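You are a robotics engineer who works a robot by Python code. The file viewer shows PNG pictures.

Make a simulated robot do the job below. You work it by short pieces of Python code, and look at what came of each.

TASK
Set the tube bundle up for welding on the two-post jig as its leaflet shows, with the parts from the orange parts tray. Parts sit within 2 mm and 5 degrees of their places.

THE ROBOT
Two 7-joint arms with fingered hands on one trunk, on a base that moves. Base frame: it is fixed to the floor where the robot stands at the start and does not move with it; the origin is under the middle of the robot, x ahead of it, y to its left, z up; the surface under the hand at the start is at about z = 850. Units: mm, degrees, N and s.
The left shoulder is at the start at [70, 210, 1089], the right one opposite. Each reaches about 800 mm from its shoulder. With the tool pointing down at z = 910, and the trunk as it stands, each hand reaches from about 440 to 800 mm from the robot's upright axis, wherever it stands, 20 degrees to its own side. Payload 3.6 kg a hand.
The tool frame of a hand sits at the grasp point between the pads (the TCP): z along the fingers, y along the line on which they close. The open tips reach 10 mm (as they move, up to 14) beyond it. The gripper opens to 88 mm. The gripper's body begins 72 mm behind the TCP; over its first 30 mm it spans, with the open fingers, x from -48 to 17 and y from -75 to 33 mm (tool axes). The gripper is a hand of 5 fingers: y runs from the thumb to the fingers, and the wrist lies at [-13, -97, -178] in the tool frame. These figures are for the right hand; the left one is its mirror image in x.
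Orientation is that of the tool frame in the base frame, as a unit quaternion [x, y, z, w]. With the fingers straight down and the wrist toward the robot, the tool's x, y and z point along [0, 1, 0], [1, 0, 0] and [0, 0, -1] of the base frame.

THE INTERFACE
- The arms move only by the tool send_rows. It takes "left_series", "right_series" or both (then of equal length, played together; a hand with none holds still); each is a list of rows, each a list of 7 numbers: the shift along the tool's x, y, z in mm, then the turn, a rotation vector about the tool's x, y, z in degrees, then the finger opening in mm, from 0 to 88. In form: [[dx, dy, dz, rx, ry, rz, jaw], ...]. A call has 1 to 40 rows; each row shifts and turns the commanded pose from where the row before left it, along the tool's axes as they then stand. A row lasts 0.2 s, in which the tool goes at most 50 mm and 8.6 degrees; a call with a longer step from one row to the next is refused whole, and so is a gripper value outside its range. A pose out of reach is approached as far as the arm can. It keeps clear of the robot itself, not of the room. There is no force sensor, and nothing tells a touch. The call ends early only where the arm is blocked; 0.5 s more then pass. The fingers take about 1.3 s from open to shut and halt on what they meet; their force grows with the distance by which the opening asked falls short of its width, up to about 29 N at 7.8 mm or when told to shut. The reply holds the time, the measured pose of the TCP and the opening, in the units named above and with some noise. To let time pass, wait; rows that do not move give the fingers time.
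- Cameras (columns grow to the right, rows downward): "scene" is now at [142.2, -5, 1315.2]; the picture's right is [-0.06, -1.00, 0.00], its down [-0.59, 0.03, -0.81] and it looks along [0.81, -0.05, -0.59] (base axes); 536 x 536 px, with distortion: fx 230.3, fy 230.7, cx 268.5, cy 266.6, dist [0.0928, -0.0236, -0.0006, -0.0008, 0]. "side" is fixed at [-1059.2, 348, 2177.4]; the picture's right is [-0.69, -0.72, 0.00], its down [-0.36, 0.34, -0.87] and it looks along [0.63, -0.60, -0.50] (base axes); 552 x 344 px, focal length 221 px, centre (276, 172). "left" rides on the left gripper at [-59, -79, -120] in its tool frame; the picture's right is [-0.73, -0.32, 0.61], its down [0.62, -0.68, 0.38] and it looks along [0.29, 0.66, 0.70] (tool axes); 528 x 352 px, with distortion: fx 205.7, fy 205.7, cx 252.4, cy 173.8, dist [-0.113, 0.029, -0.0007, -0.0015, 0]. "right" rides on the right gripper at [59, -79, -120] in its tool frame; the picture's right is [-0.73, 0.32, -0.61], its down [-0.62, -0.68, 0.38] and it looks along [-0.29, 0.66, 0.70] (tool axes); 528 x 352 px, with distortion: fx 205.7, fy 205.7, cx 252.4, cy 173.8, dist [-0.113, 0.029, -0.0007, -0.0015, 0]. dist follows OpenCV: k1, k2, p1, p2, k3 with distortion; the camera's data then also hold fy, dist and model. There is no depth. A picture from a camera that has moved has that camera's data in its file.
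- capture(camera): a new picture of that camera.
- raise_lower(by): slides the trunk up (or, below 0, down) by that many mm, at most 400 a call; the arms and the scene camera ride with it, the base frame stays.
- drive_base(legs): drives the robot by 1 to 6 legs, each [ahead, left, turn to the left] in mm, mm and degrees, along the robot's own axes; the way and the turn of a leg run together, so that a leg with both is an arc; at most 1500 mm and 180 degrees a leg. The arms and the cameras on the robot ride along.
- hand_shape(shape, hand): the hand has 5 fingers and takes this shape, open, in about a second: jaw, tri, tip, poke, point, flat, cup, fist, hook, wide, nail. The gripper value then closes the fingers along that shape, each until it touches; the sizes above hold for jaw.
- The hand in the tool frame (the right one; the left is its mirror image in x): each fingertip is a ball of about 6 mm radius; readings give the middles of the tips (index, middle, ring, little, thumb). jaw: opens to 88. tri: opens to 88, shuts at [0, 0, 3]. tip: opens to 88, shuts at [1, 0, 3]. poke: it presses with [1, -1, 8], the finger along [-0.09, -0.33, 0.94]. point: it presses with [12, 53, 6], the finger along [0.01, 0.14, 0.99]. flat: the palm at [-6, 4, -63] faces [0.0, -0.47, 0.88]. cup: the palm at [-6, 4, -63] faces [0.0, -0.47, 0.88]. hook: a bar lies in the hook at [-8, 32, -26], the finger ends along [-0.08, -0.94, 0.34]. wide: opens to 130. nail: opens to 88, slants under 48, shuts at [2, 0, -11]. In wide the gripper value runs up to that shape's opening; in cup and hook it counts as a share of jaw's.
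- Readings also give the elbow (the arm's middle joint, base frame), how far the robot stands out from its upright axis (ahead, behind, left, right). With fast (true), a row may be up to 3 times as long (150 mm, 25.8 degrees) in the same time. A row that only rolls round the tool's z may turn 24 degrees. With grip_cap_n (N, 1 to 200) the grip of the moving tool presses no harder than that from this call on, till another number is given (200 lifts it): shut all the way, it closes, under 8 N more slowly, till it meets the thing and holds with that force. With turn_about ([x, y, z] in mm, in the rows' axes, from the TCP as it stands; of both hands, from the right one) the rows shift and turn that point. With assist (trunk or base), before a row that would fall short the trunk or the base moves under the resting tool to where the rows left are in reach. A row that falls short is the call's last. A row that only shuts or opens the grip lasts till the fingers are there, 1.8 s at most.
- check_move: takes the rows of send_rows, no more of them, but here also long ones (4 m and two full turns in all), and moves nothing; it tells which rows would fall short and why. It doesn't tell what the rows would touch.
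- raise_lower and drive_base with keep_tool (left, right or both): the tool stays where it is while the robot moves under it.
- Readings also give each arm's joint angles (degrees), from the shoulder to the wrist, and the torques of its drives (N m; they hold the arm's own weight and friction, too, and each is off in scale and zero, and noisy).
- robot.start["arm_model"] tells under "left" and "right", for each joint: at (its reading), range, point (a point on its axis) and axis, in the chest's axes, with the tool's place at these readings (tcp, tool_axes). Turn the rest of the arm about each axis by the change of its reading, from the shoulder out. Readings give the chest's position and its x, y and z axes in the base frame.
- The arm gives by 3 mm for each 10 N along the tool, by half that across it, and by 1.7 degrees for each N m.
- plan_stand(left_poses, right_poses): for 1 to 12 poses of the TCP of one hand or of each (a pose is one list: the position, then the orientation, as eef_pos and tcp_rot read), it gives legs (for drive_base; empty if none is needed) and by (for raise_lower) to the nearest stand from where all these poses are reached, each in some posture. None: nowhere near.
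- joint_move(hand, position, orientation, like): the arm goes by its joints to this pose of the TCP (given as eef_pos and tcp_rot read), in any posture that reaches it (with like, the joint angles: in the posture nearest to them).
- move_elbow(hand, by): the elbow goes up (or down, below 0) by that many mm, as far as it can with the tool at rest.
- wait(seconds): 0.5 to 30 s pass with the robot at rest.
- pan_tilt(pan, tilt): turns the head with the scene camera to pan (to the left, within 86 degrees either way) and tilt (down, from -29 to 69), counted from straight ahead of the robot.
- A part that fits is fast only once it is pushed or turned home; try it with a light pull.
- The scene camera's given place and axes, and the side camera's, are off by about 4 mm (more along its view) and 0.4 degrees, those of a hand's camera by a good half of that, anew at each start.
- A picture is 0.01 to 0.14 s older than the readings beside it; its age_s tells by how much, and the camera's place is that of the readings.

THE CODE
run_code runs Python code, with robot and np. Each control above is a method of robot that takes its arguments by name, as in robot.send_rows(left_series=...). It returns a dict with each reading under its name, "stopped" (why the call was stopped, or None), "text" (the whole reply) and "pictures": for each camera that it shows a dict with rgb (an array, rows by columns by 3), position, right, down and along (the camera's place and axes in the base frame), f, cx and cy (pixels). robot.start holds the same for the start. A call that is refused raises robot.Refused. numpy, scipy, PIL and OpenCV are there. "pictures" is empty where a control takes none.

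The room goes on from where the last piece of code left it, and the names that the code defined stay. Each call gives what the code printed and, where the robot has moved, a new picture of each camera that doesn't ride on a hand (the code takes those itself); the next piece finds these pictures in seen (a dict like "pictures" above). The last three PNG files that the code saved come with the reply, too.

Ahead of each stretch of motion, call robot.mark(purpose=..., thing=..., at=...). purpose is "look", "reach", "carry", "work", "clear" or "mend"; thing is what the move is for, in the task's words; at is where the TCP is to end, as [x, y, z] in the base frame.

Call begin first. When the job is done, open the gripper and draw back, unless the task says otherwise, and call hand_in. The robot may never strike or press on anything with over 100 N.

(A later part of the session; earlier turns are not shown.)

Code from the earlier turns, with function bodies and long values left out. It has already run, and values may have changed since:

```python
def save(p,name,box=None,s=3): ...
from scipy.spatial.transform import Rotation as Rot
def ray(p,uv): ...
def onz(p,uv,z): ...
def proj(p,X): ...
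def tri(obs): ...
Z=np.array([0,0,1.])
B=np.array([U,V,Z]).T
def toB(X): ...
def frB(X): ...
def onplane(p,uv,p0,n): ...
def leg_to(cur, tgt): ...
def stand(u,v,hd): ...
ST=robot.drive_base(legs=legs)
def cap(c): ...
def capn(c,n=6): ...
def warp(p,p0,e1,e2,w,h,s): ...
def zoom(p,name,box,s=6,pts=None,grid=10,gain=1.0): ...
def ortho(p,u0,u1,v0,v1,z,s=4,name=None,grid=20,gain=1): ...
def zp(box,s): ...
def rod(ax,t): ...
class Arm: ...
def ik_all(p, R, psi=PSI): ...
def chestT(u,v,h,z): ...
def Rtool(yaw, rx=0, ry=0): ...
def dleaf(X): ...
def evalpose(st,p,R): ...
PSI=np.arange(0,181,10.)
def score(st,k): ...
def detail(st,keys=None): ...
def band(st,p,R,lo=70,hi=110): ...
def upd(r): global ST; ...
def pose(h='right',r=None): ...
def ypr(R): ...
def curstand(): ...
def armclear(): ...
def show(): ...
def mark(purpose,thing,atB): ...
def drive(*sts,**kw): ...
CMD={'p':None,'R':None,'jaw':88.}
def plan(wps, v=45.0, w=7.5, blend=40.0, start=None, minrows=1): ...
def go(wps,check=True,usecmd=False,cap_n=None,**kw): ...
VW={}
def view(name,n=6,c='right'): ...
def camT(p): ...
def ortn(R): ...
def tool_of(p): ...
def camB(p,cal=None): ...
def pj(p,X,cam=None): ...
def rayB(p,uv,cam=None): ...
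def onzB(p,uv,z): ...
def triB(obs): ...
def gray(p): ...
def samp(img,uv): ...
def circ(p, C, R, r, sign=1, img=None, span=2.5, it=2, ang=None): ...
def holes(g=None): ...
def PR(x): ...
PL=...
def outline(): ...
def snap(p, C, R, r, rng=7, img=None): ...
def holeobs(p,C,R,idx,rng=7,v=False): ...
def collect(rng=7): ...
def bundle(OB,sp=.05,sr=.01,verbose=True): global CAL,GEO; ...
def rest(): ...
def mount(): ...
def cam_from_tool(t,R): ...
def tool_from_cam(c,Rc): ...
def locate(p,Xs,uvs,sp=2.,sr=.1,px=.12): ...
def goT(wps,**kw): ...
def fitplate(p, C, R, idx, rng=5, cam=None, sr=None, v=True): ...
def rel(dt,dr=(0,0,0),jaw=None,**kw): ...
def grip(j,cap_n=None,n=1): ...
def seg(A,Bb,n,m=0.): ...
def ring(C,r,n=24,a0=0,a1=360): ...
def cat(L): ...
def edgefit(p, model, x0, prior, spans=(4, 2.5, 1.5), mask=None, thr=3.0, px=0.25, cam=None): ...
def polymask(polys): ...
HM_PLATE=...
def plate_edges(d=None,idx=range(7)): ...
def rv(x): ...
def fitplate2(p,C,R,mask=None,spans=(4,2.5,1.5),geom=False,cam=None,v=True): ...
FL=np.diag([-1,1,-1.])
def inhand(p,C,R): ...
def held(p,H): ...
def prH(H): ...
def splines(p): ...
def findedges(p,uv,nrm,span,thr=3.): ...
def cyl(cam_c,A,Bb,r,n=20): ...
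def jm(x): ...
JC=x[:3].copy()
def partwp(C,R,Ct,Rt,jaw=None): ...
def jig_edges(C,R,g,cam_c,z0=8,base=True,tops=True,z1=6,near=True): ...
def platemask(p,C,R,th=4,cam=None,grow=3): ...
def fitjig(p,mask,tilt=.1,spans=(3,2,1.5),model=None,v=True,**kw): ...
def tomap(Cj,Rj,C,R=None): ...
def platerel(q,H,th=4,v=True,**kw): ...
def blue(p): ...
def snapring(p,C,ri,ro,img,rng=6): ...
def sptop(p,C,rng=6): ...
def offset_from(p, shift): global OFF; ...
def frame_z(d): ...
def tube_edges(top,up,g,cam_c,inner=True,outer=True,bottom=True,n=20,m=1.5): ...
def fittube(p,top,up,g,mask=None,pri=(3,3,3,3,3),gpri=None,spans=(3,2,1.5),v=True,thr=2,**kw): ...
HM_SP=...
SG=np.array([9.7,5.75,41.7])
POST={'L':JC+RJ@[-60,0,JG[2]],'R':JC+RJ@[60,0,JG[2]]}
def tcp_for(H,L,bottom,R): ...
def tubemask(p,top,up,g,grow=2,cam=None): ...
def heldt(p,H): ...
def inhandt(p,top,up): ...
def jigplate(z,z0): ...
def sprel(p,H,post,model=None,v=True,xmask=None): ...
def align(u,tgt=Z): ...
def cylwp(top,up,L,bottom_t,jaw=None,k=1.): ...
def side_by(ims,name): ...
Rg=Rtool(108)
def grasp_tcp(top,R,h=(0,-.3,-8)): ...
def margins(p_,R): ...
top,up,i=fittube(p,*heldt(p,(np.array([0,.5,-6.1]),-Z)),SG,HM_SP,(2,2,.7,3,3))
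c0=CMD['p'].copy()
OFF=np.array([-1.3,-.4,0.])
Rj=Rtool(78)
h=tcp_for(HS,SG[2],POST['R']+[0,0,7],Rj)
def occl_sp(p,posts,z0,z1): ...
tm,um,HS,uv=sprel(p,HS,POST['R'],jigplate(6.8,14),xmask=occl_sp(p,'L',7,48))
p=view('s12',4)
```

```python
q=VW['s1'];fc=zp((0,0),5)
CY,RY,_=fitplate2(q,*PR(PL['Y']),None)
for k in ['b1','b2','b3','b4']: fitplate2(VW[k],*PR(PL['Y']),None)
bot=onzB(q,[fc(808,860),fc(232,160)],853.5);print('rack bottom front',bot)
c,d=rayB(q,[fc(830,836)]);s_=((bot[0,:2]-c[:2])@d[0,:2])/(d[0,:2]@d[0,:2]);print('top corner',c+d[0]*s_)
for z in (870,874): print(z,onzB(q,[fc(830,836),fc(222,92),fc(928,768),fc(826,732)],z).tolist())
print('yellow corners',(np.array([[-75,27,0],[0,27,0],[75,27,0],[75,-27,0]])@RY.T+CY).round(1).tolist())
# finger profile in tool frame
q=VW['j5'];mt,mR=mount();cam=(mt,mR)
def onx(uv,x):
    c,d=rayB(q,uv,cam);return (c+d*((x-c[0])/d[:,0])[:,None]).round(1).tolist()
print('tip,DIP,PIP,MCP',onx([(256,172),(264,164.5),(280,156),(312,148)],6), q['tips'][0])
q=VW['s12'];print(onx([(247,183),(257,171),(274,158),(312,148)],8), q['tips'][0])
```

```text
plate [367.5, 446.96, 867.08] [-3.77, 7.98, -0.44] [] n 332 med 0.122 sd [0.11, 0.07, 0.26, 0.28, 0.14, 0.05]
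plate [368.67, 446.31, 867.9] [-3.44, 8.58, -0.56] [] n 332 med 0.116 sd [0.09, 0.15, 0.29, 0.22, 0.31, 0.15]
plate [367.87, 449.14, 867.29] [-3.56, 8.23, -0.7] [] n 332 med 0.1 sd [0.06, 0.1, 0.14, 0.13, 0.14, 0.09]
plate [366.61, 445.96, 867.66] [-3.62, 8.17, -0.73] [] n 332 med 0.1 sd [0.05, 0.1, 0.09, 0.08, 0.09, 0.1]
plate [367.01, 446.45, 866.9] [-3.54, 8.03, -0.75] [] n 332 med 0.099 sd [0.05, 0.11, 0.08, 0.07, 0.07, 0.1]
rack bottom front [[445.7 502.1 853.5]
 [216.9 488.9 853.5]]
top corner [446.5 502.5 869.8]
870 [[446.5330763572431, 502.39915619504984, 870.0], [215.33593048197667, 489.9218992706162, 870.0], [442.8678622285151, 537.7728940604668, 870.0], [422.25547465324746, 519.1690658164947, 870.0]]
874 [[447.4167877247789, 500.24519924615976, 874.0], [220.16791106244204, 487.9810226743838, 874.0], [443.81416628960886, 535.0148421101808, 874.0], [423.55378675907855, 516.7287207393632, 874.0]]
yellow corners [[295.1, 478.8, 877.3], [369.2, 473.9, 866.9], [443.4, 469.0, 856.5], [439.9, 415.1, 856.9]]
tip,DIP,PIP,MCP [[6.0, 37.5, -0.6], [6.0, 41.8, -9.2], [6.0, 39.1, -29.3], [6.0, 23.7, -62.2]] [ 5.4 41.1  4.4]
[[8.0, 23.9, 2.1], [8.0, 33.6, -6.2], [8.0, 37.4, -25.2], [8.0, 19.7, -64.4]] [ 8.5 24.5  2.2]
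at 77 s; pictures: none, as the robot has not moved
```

```python
CY=np.array([367.6,447.3,867.2]);RY=Rot.from_euler('ZYX',[-3.6,8.1,-.7],degrees=True).as_matrix()
RgY=RY@FL;gY=CY-RgY@[-4,-1,.5]
for dz in (0,25,60,110):
    r=evalpose(curstand(),gY+[0,0,dz],RgY);k=(PSI>=90)&(PSI<=140);print(dz,r[0][0,3].round(),r[1][k].round(),r[2][k].round())
mark('reach','brass baffle',gY)
OFF=np.array([-1.6,-.8,0.3])
goT([(CMD['p']+OFF+[0,0,85],CMD['R'],None),([560,340,1020],Rtool(84),None),(gY+[15,-12,120],RgY,None)],v=42,blend=22)
upd(robot.hand_shape(shape='jaw',hand='right'));CMD['jaw']=88.;show()
p=view('y1');save(p,'r.png',None,2)
```

```text
0 54.0 [50. 52. 41. 30. 18.  8.] [-8.  4. 15. 24. 31. 36.]
25 61.0 [46. 49. 40. 28. 17.  6.] [ 8. 20. 30. 39. 48. 53.]
60 70.0 [41. 44. 38. 26. 14.  3.] [28. 41. 53. 61. 68. 73.]
110 79.0 [35. 39. 36. 22. 10. -1.] [61. 73. 83. 90. 95. 98.]
rows 14 err [-3.04, -0.7, -1.55] [-0.07, 0.14, -0.02]
t 80.5 tcp [377.3 436.6 986.4] yaw,rx,ry [86.48, 0.77, 8.24] open 36.0 q [ 56.  53. -81.  85.  35. -47.  78.] psi/clear [ 91.  62. 153.] stand [ 265.7 -213.5  108.  1388.7]
t 81.4 tcp [377.6 436.5 986.2] yaw,rx,ry [86.48, 0.66, 8.28] open 81.4 q [ 55.  53. -81.  85.  35. -47.  78.] psi/clear [ 90.  61. 156.] stand [ 265.9 -213.7  108.  1388.6]
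at 82 s; pictures: scene, side, r.png
```

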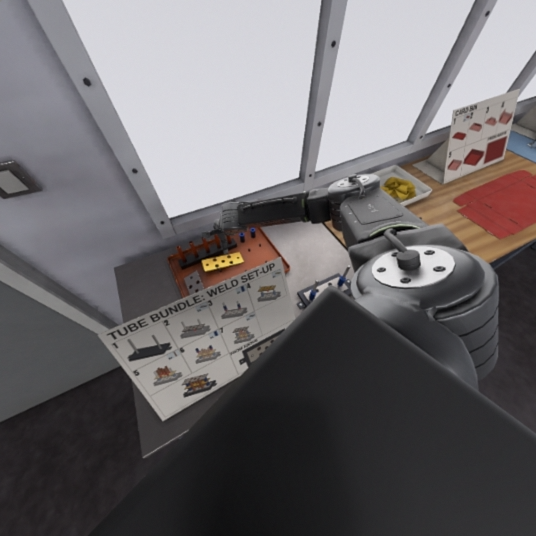

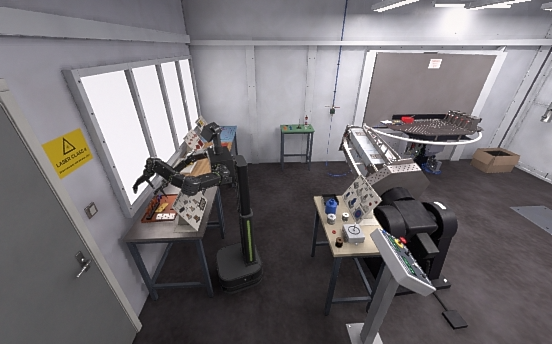

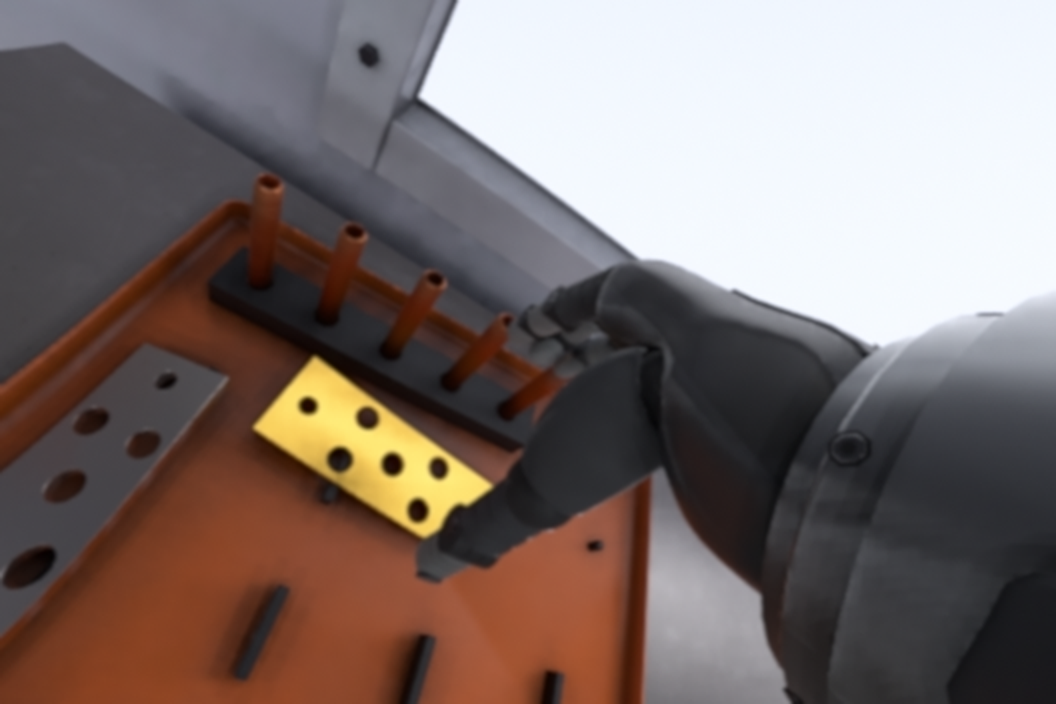

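```python
r=evalpose(curstand(),*pose());print(r[3][9:15,2].round(),toB(ST['right_elbow']))
Cq,Rq,_=fitplate2(p,CY,RY,polymask([[(205,250),(280,180),(330,250),(225,290)]]));offset_from(p,Cq-CY)
upd(robot.move_elbow(hand='right',by=95));show()
goT([(gY+[7,-5,62],RgY,63),(gY+RgY@[0,0,-24],RgY,63)],v=28)
p=view('y2');save(p,'r.png',None,2)
HM_OPEN=HM_PLATE|polymask([[(205,250),(280,180),(330,250),(225,290)]])
Cq,Rq,_=fitplate2(p,CY,RY,HM_OPEN);HY=inhand(p,Cq,Rq);prH(HY);print(ST['right_fingertips'])
```

```text
[1271. 1298. 1325. 1349. 1372. 1391.] [ 607.5  146.3 1274. ]
plate [368.59, 447.23, 868.46] [-3.71, 8.2, -1.41] [] n 232 med 0.067 sd [0.04, 0.11, 0.29, 0.23, 0.31, 0.12]
OFF [-3.56, -0.61, -3.17]
t 85.6 tcp [376.8 437.6 986.4] yaw,rx,ry [86.46, 0.41, 8.26] open 80.9 q [  89.   45. -134.   85.   36.  -33.  110.] psi/clear [125.  90. 213.] stand [ 265.1 -212.   108.  1390.5]
rows 5 err [-2.12, -1.63, 0.73] [-0.07, 0.14, -0.02]
t 87.4 tcp [368.6 447.6 895.9] yaw,rx,ry [86.48, 0.77, 8.24] open 62.8 q [  70.   37. -123.   64.   32.  -26.  108.] psi/clear [124.  44. 125.] stand [ 266.6 -211.9  108.  1387.3]
plate [367.3, 445.93, 867.75] [-3.68, 7.95, -1.26] [] n 192 med 0.049 sd [0.03, 0.06, 0.11, 0.14, 0.11, 0.06]
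 in tool [-4.68, 0.24, 27.22] [0.66, -0.28, 0.17]
[[5.6, 36.5, 3.5], [-9.1, 37.2, 3.7], [-23.3, 38.0, 0.1], [-36.6, 39.0, -11.8], [0.2, -37.1, 3.2]]
at 87 s; pictures: scene, side, r.png
```

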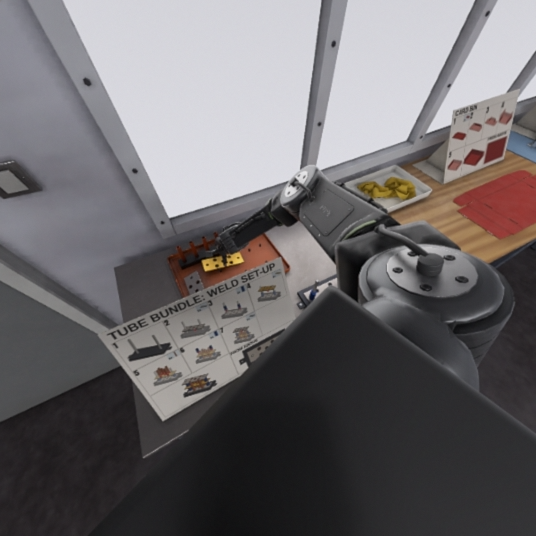

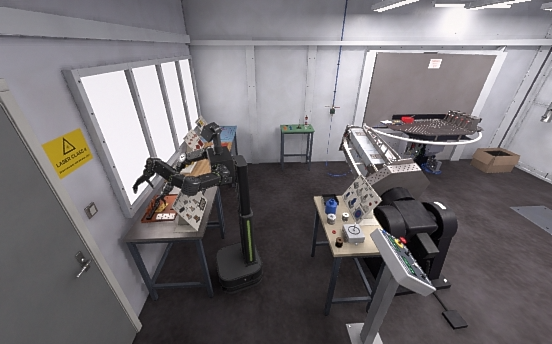

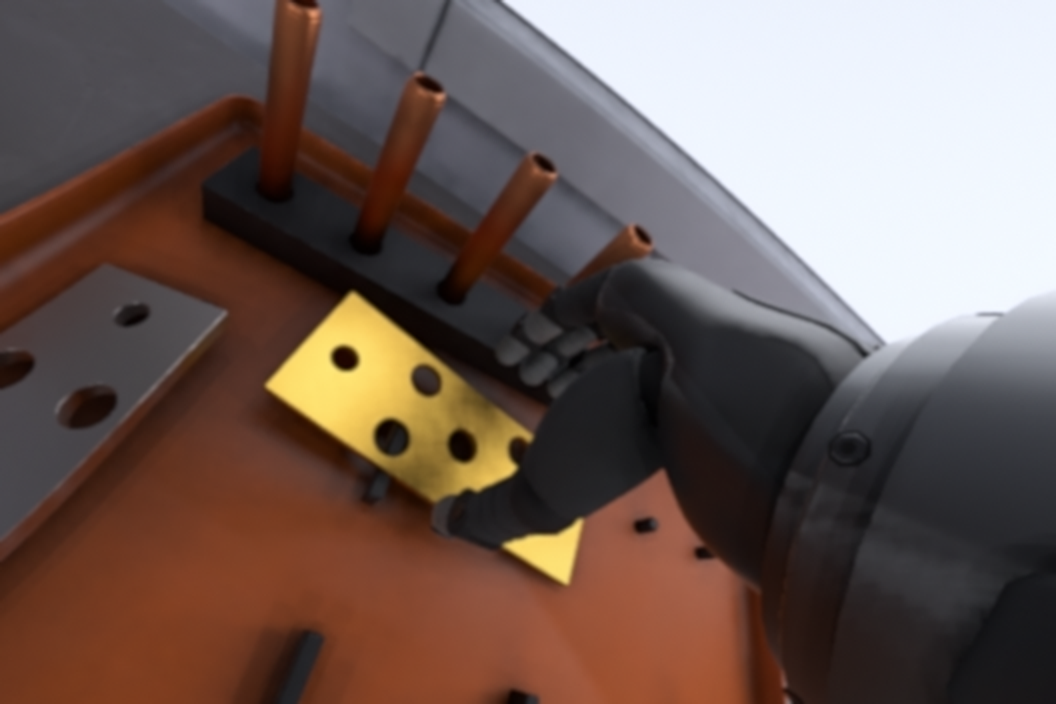

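```python
rel([-.7,.7,26.9],v=14)
p=view('y3',4);Cq,Rq,_=fitplate2(p,*held(p,(np.array([-4,-.5,.3]),HY[1])),HM_OPEN);HY=inhand(p,Cq,Rq);prH(HY)
if abs(HY[0][2]-.3)<1.6:
    grip(0,18)
    p=view('y4',4);Cq,Rq,_=fitplate2(p,*held(p,(HY[0]+[0,-1,0],HY[1])),HM_PLATE);HY=inhand(p,Cq,Rq);prH(HY)
zoom(p,'a.png',(110,110,330,310),5)
```

```text
rows 4 err [-2.55, 1.52, 7.06] [1.18, -0.03, -0.36]
t 88.8 tcp [365.1 451.3 875.5] yaw,rx,ry [86.14, -0.49, 8.14] open 62.7 q [  65.   33. -121.   56.   30.  -24.  109.] psi/clear [123.  29.  98.] stand [ 265.9 -216.4  107.9 1388. ]
plate [368.55, 450.23, 870.74] [-3.4, 8.0, -2.57] [] n 70 med 0.194 sd [0.08, 0.26, 0.26, 0.41, 0.32, 0.17]
 in tool [-4.21, 0.02, 3.19] [3.21, -0.11, -0.28]
at 89 s; pictures: scene, side, a.png
```

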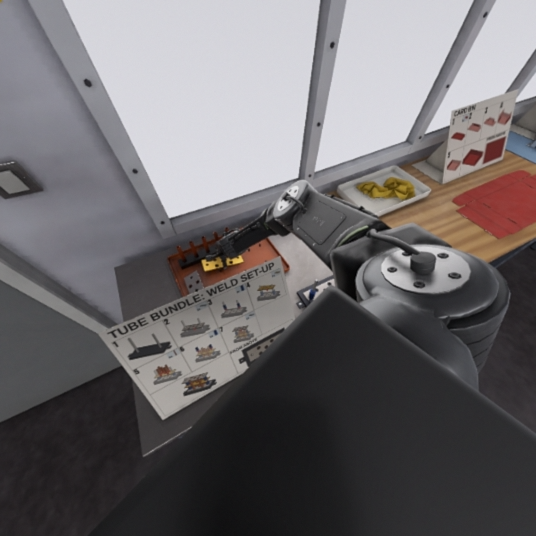

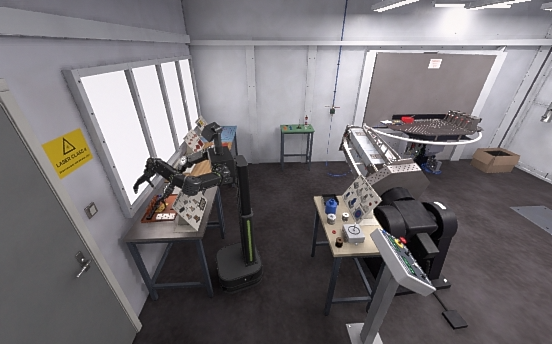

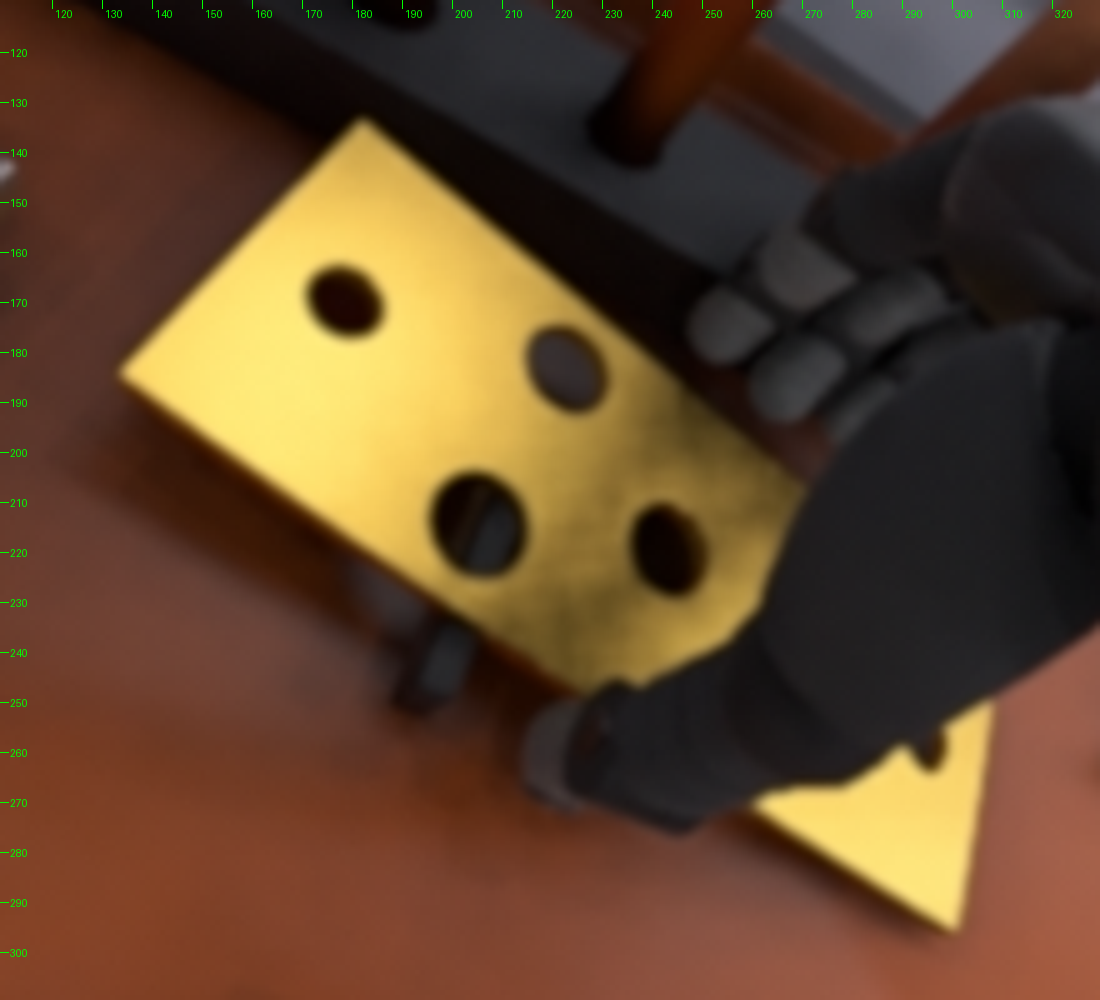

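```python
Cq,Rq,_=fitplate2(p,*held(p,(np.array([-4,-2,7.]),HY[1])),HM_OPEN,spans=(6,4,2.5,1.5));HY=inhand(p,Cq,Rq);prH(HY)
print(ST['text'])
t_,Rt=tool_from_cam(*camB(p));print('tips map',(np.array(ST['right_fingertips'])@Rt.T+t_-(Cq-CY)).round(1).tolist())
S3=capn('scene',4);zoom(S3,'b.png',(150,150,400,330),4.5,gain=1.5)
S4=capn('side',4);zoom(S4,'c.png',(130,130,260,240),8,gain=1.5)
save(p,'r.png',None,2)
```

```text
plate [367.7, 447.37, 868.03] [-3.72, 7.98, -1.23] [] n 185 med 0.065 sd [0.03, 0.06, 0.09, 0.12, 0.09, 0.05]
 in tool [-3.93, -2.92, 5.93] [1.83, -0.13, 0.04]
t: 88.8
left_eef_pos: [360.4, 130.6, 1379.5]
left_tcp_rot: [0.199, 0.98, -0.001, 0.001]
left_opening: 87.7
left_shape: jaw
left_fingertips: [[-4.9, 48.7, 2.7], [8.5, 49.6, 2.5], [23.1, 50.0, 0.6], [36.0, 48.0, -16.0], [0.1, -50.4, 0.6]]
left_joint angles: [115.5, 50.6, -92.2, 102.1, 80.5, -80.8, 52.4]
left_joint torques: [12.83, -4.19, 6.8, -1.3, -0.35, 0.29, -0.08]
left_elbow: [45.7, -47.3, 1481.7]
right_eef_pos: [848.9, -18.7, 875.5]
right_tcp_rot: [0.38, 0.922, 0.031, -0.064]
right_opening: 62.7
right_shape: jaw
right_fingertips: [[5.6, 36.5, 3.5], [-9.7, 34.1, 2.8], [-23.3, 38.0, 0.1], [-36.6, 39.0, -11.8], [0.3, -38.7, 2.8]]
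right_joint angles: [65.4, 33.3, -120.8, 56.0, 29.9, -23.7, 108.8]
right_joint torques: [11.7, 1.93, 1.74, -0.74, 0.19, 0.3, 0.02]
right_elbow: [787.7, -314.7, 1262.7]
right joints allow a turn about the tool's z of: [60.0, -50.0]
trunk travel left (down, up): [-923.0, 17.0]
robot x, y, heading: [334.4, -459.3, 67.1]
stands out: [659.0, 267.0, 497.0, 429.0]
chest position: [336.2, -457.8, 1388.0]
chest axes: [[0.3911, 0.9203, -0.0001], [-0.9203, 0.3911, -0.0009], [-0.0008, 0.0005, 1.0]]
head pan, tilt: [-44.9, 55.0]
tips map [[361.1, 487.2, 871.4], [376.2, 483.8, 869.9], [390.2, 486.8, 870.7], [405.1, 486.7, 880.6], [361.5, 411.8, 870.5]]
at 89 s; pictures: b.png, c.png, r.png
```

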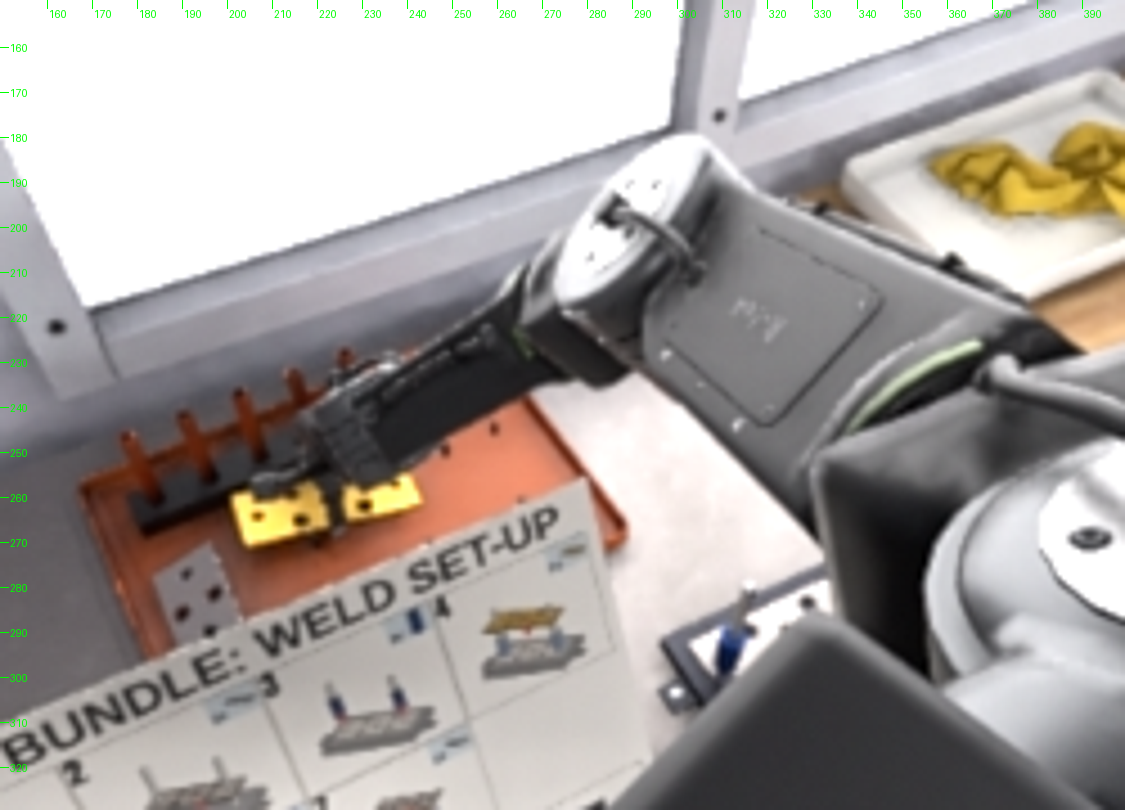

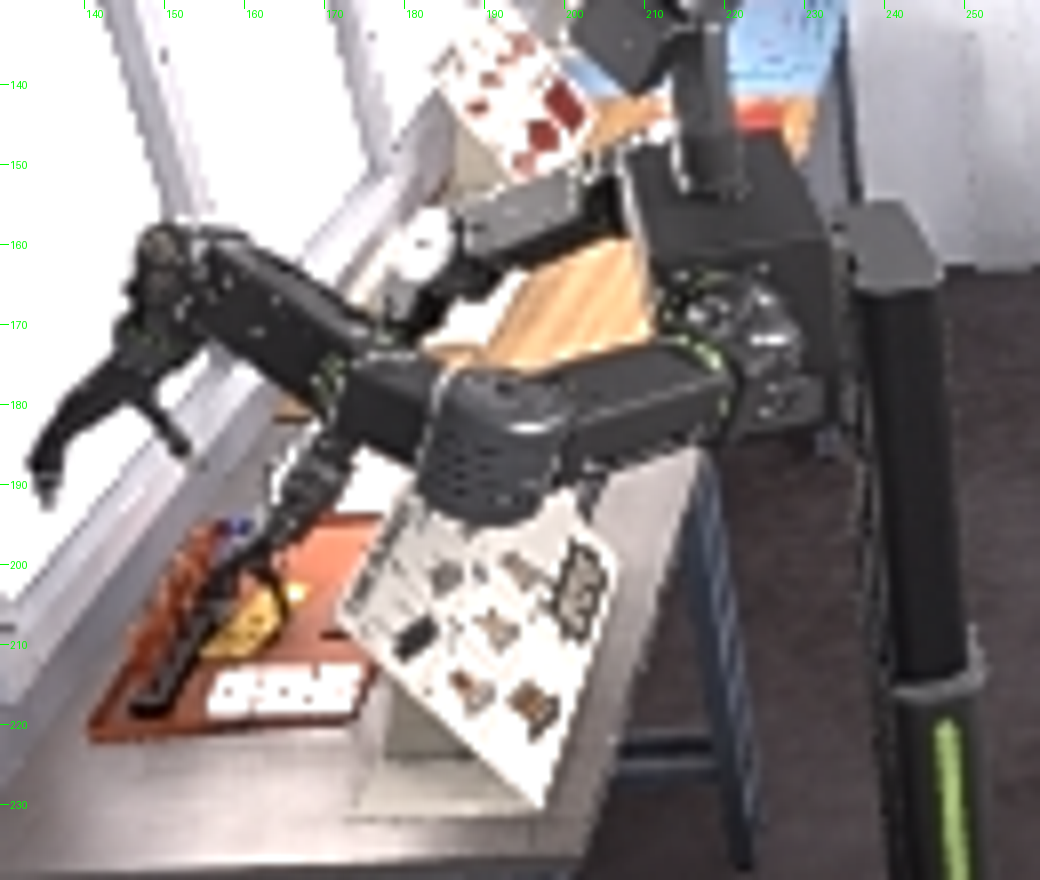

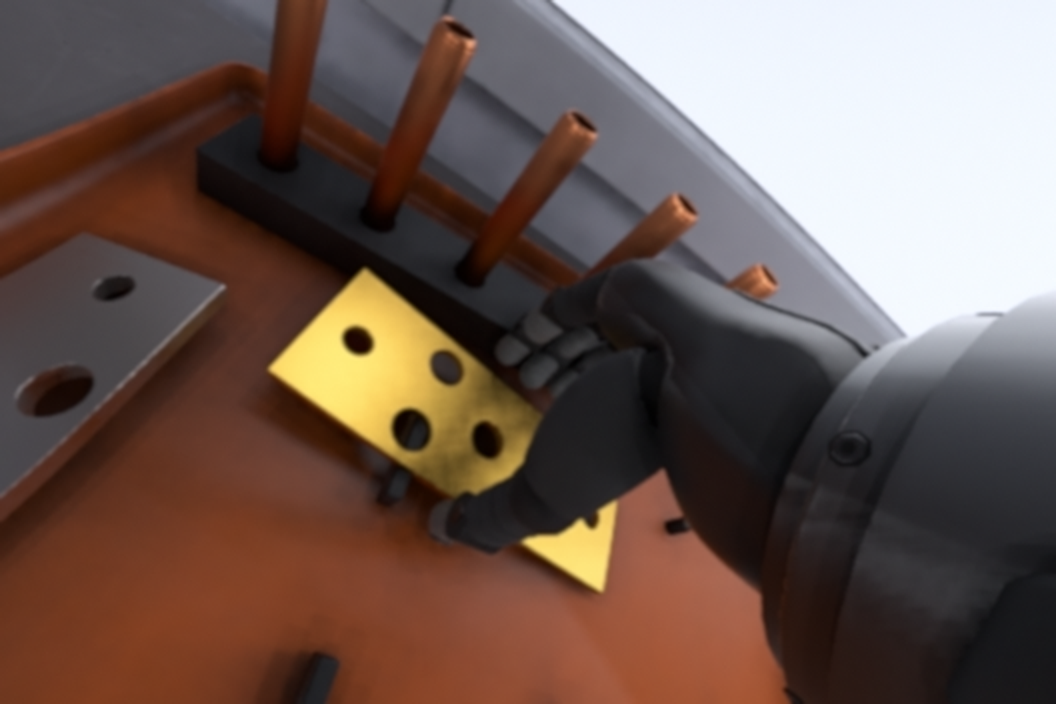

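```python
zoom(p,'a.png',(85,20,330,200),5,gain=2.5)
zoom(VW['y2'],'b.png',(85,20,330,200),5,gain=2.5)
```

```text
at 89 s; pictures: a.png, b.png
```

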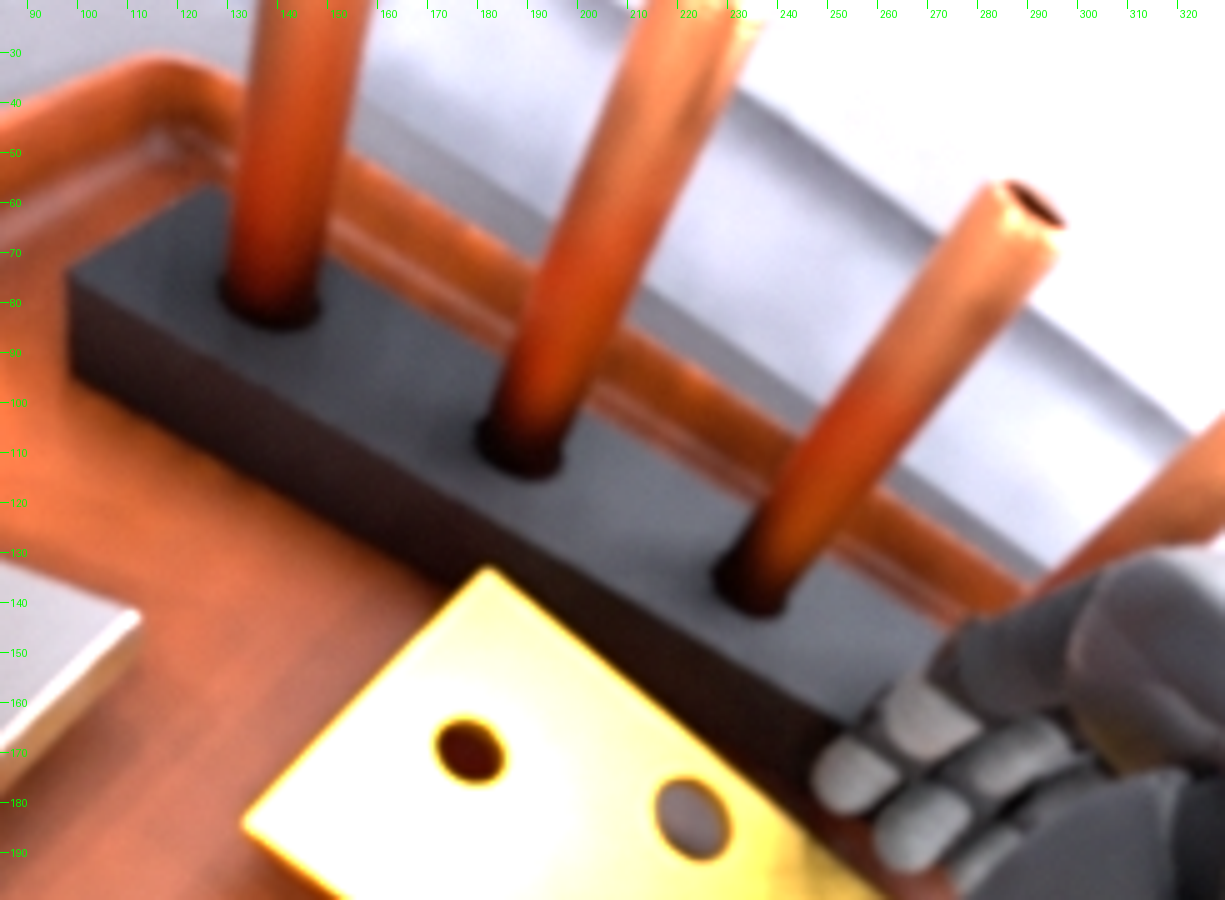

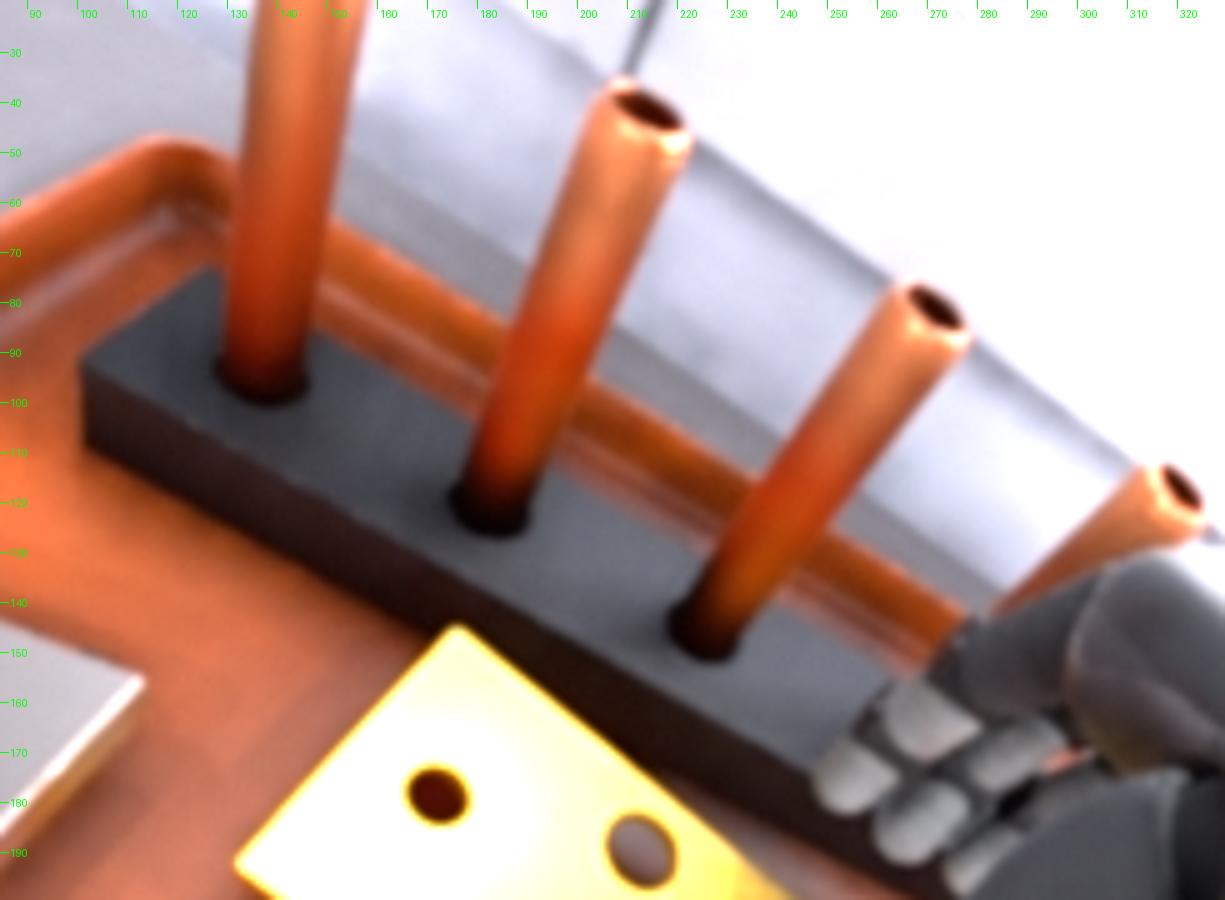

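```python
def shifted(p,shift):
    q={k:v for k,v in p.items()};q['position']=np.array(p['position'])-B@np.array(shift);return q
VM={}
for k in ['s1','b1','b2','b3','y1','y2','y3']:
    q=VW[k];Cq_,Rq_,_=fitplate2(q,CY,RY,HM_OPEN,v=False);VM[k]=shifted(q,Cq_-CY);print(k,(Cq_-CY).round(2))
fz=zp((85,20),5)
print('top front left',triB([(VM['y3'],fz(67,268)),(VM['y2'],fz(80,360)),(VM['s1'],fc(220,92)),(VM['y1'],(104.5,142))]))
print('bottom front left',triB([(VM['y3'],fz(72,375)),(VM['y2'],fz(86,445)),(VM['s1'],fc(232,160))]))
for z in (870,872): print(onzB(VM['y3'],[fz(67,268),fz(500,523),fz(840,722)],z).round(1).tolist(),onzB(VM['y2'],[fz(80,360),fz(800,765)],z).round(1).tolist())
TG=np.array([7.,4.5,84.])
print('T3',triB([(VM['y3'],fz(1035,204)),(VM['y2'],fz(935,306)),(VM['s1'],fc(655,168)),(VM['y1'],(217,139))]))
print('T2',triB([(VM['y2'],fz(648,108)),(VM['y1'],(177,115)),(VM['b2'],(169,16.3))]))
print('T4',triB([(VM['y2'],fz(1182,488)),(VM['s1'],fc(805,348)),(VM['b2'],(234,77.3))]))
print('T4 now',onzB(VM['y3'],[(342.5,101.5)],957),onzB(VM['y2'],[fz(1182,488)],957))
```

```text
s1 [-0.1 -0.3 -0.1]
b1 [ 1.1 -1.   0.7]
b2 [0.3 1.8 0.1]
b3 [-1.  -1.3  0.5]
y1 [ 1.  -0.1  1.3]
y2 [-0.3 -1.4  0.6]
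y3 [0.1 0.1 0.8]
top front left (array([219.6, 487.2, 874.3]), [[1.02, 1.8], [0.98, 0.59], [-1.39, -0.83], [-0.37, -1.31]])
bottom front left (array([217.9, 488.3, 853.4]), [[0.04, -0.51], [0.09, -0.71], [-0.4, 0.74]])
[[214.4, 492.1, 870.0], [290.4, 495.6, 870.0], [357.5, 499.4, 870.0]] [[215.7, 490.5, 870.0], [360.8, 499.6, 870.0]]
[[216.0, 490.3, 872.0], [290.8, 493.7, 872.0], [356.9, 497.4, 872.0]] [[217.1, 488.9, 872.0], [360.3, 498.0, 872.0]]
T3 (array([330.9, 510.7, 956. ]), [[-0.0, -0.3], [0.15, 0.4], [0.09, -0.02], [-0.15, -0.03]])
T2 (array([285.1, 508.9, 955.6]), [[0.03, 0.14], [-0.4, 0.06], [0.38, -0.03]])
T4 (array([376.6, 514.6, 955.6]), [[-0.32, -0.18], [-0.22, -0.25], [0.34, 0.32]])
T4 now [[374.5 509.4 957. ]] [[375.8 511.6 957. ]]
at 89 s; pictures: none, as the robot has not moved
```

```python
mark('mend','brass baffle',gY+[0,-3,0])
rel([0,-3.2,0],jaw=59,v=5,minrows=2)
p=view('y4',4);Cq,Rq,_=fitplate2(p,*held(p,(np.array([-4,1,2.]),HY[1])),HM_OPEN,spans=(6,4,2.5,1.5));HY=inhand(p,Cq,Rq);prH(HY);print(ST['right_fingertips'],ST['right_joint torques'])
zoom(p,'a.png',(110,80,350,310),4.5,gain=1.3)
```

```text
rows 2 err [-2.24, 4.28, 5.62] [1.48, -0.18, -0.23]
t 89.8 tcp [365.2 450.9 874.1] yaw,rx,ry [86.26, -0.8, 8.01] open 58.8 q [  65.   34. -120.   57.   28.  -24.  110.] psi/clear [121.  27.  99.] stand [ 265.3 -215.8  108.  1387.4]
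plate [369.1, 451.06, 868.33] [-4.61, 7.67, -1.17] [] n 177 med 0.064 sd [0.03, 0.07, 0.09, 0.13, 0.1, 0.07]
 in tool [-4.61, 2.48, 5.77] [1.96, -0.31, 1.08]
[[5.3, 34.6, 3.7], [-10.3, 36.7, 2.5], [-23.4, 35.8, 0.5], [-35.4, 37.2, -11.2], [-0.2, -34.8, 3.3]] [9.51, 2.06, 1.2, -0.05, 0.37, 0.42, 0.02]
at 90 s; pictures: scene, side, a.png
```

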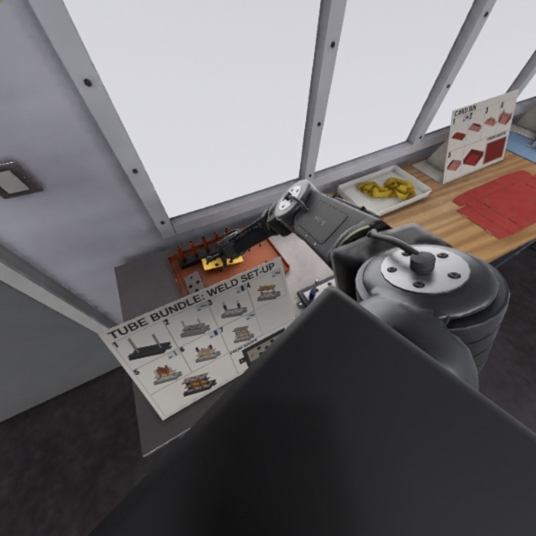

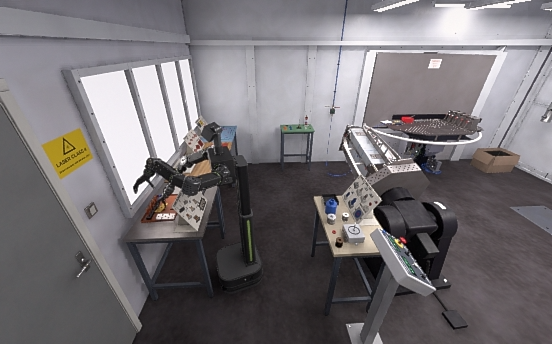

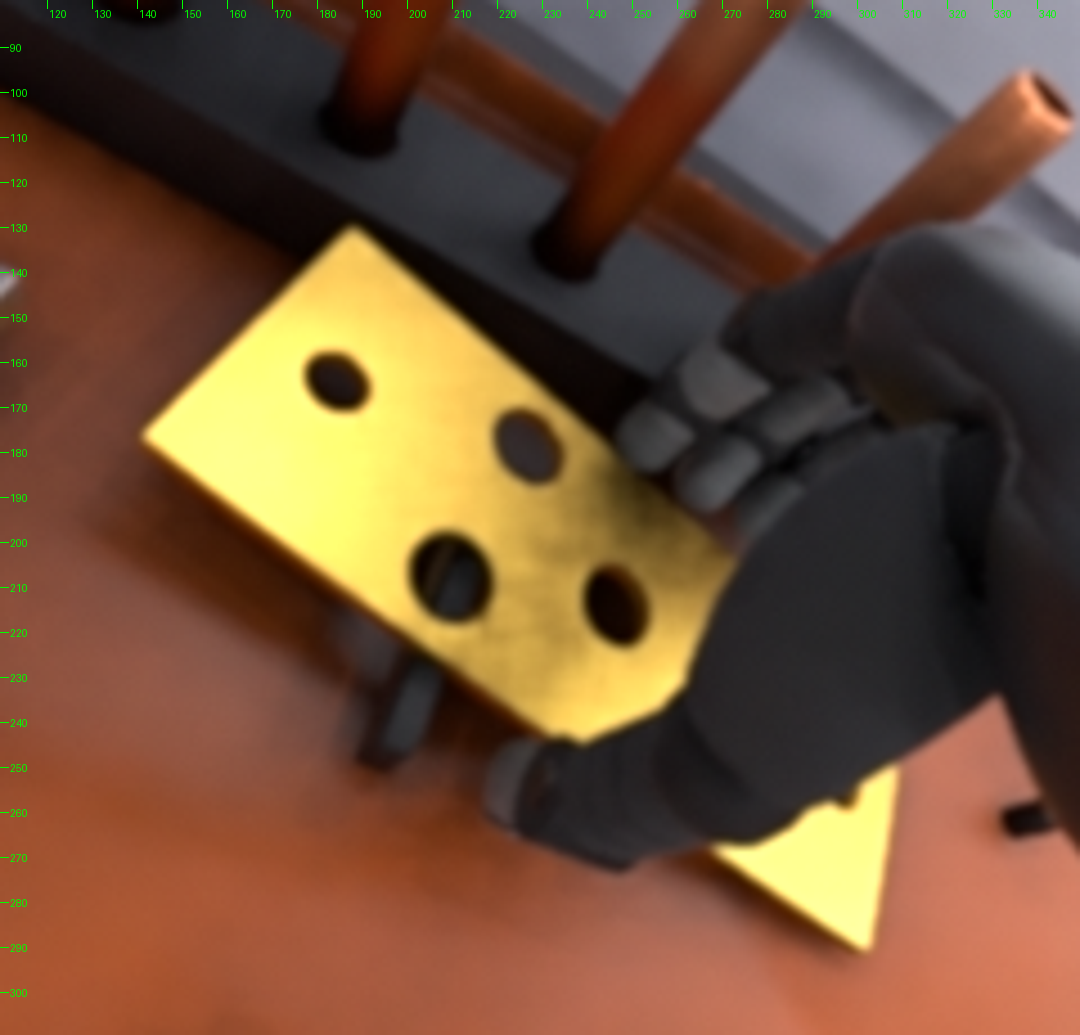

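```python
rel([0,-11,-2.5],v=4)
p=view('y5',4);Cq,Rq,_=fitplate2(p,*held(p,(np.array([-4.6,3,4.]),HY[1])),HM_OPEN,spans=(7,5,3,2,1.5));HY=inhand(p,Cq,Rq);prH(HY);print(ST['right_fingertips'],ST['right_joint torques'])
zoom(p,'a.png',(110,80,350,310),4.5,_['uv'],gain=1.3)
```

```text
rows 5 err [-2.87, 0.79, 0.52] [0.07, 0.07, -0.13]
t 91.4 tcp [364.3 436.4 871.6] yaw,rx,ry [86.37, 0.62, 8.17] open 58.7 q [  65.   36. -119.   62.   27.  -26.  110.] psi/clear [121.  24. 105.] stand [ 264.9 -212.9  108.  1387.1]
plate [372.1, 438.12, 867.05] [-1.72, 7.6, -0.88] [] n 168 med 0.048 sd [0.03, 0.07, 0.09, 0.13, 0.1, 0.06]
 in tool [-7.64, 3.67, 2.62] [0.7, -0.55, -1.78]
[[5.3, 34.6, 3.7], [-9.3, 34.9, 4.1], [-23.4, 35.8, 0.5], [-35.4, 37.2, -11.2], [-0.2, -36.1, 1.8]] [16.11, 3.15, 3.0, -0.68, -0.18, -0.04, 0.03]
at 91 s; pictures: scene, side, a.png
```

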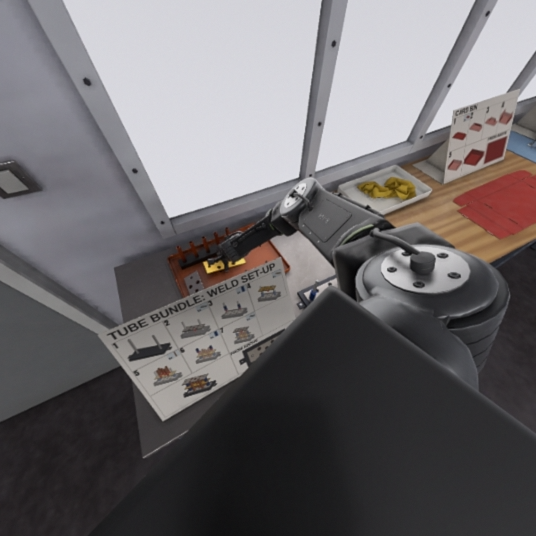

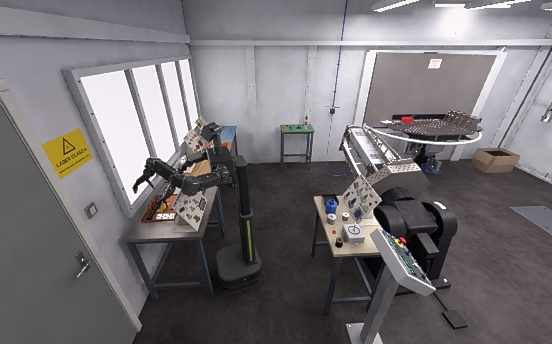

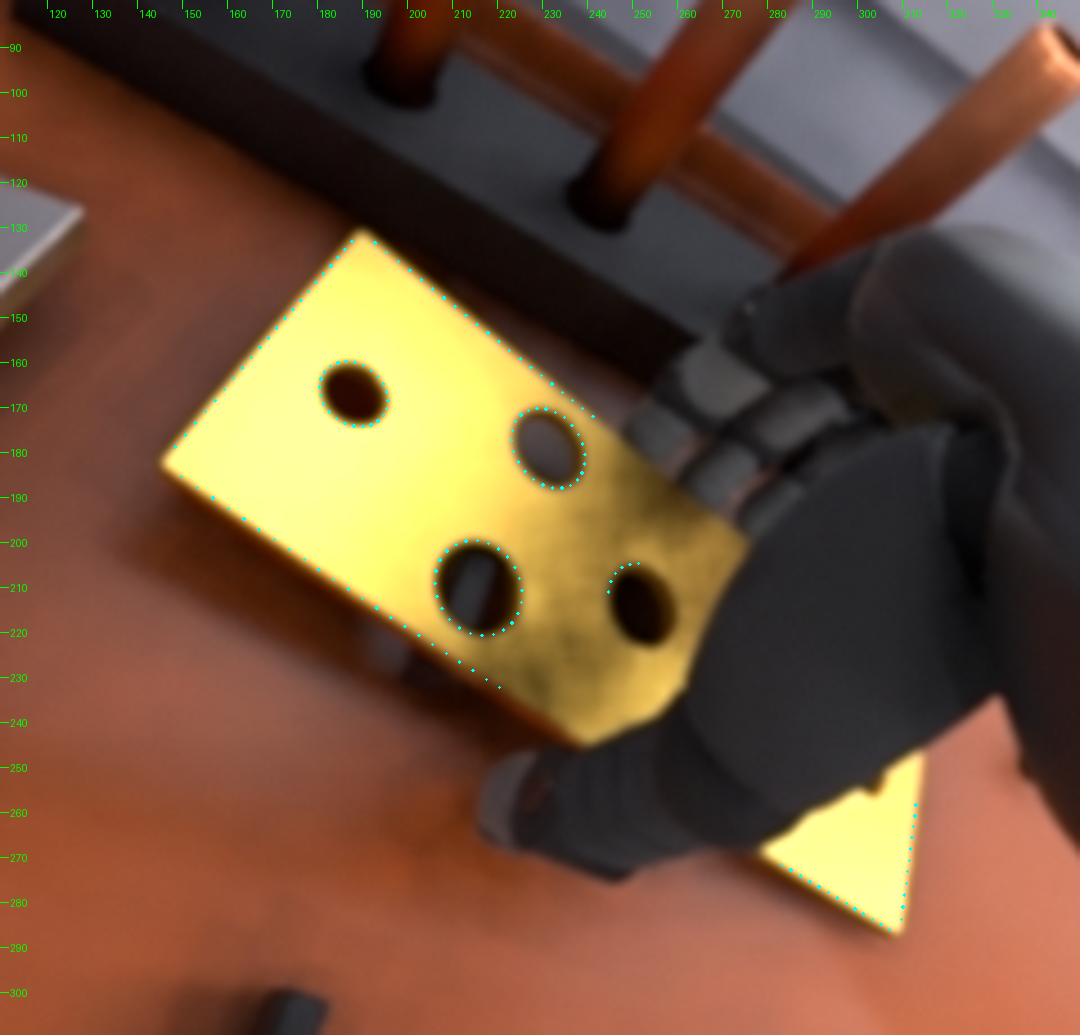

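```python
mark('reach','brass baffle',CMD['p']+OFF+[3,2,-2])
rel([-3,1.5,2.2],[0,0,-1.5],v=5,minrows=2)
p=view('y6',4);Cq,Rq,_=fitplate2(p,*held(p,(np.array([-4.6,2.2,.5]),FL)),HM_OPEN,spans=(5,3,2,1.5));HY=inhand(p,Cq,Rq);prH(HY);print(ST['right_fingertips'],ST['right_joint torques'])
if HY[0][2]<1.6:
    grip(0,16)
    p=view('y7',4);Cq,Rq,_=fitplate2(p,*held(p,(np.array([-4.6,-1.5,.5]),FL)),HM_PLATE,spans=(5,3,2,1.5));HY=inhand(p,Cq,Rq);prH(HY)
zoom(p,'a.png',(110,80,350,310),4.5,_['uv'],gain=1.3)
```

```text
rows 2 err [-1.36, 0.53, -2.07] [-0.27, 0.1, 0.1]
t 92.4 tcp [368.5 437.5 866.4] yaw,rx,ry [88.08, 0.76, 8.21] open 58.7 q [  65.   36. -120.   60.   27.  -24.  109.] psi/clear [122.  20.  99.] stand [ 265.  -213.2  108.  1387.1]
plate [373.49, 439.35, 868.13] [-1.67, 7.69, -0.94] [] n 174 med 0.042 sd [0.02, 0.06, 0.08, 0.12, 0.08, 0.06]
 in tool [-3.89, 1.69, -0.71] [0.37, -0.42, -0.37]
[[5.3, 34.6, 3.7], [-9.3, 35.6, 3.1], [-23.4, 35.8, 0.5], [-35.4, 37.2, -11.2], [-0.2, -36.1, 1.8]] [16.51, 2.47, 3.21, -1.56, -0.3, -0.04, 0.06]
t 93.9 tcp [368.5 437.6 866.1] yaw,rx,ry [88.23, 0.81, 8.05] open 43.3 q [  65.   36. -120.   60.   27.  -24.  109.] psi/clear [122.  22. 100.] stand [ 264.9 -213.   108.  1387.1]
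[[4.8, 29.7, 2.8], [-9.9, 28.0, 3.4], [-23.5, 30.8, -0.2], [-36.1, 26.4, -10.6], [1.3, -27.7, 1.9]]
plate [372.28, 438.81, 867.28] [-3.44, 4.73, 1.31] [] n 98 med 0.353 sd [0.11, 0.15, 0.21, 0.56, 0.26, 0.15]
 in tool [-2.87, 1.15, -0.02] [-2.13, -3.34, 1.35]
at 94 s; pictures: scene, side, a.png
```

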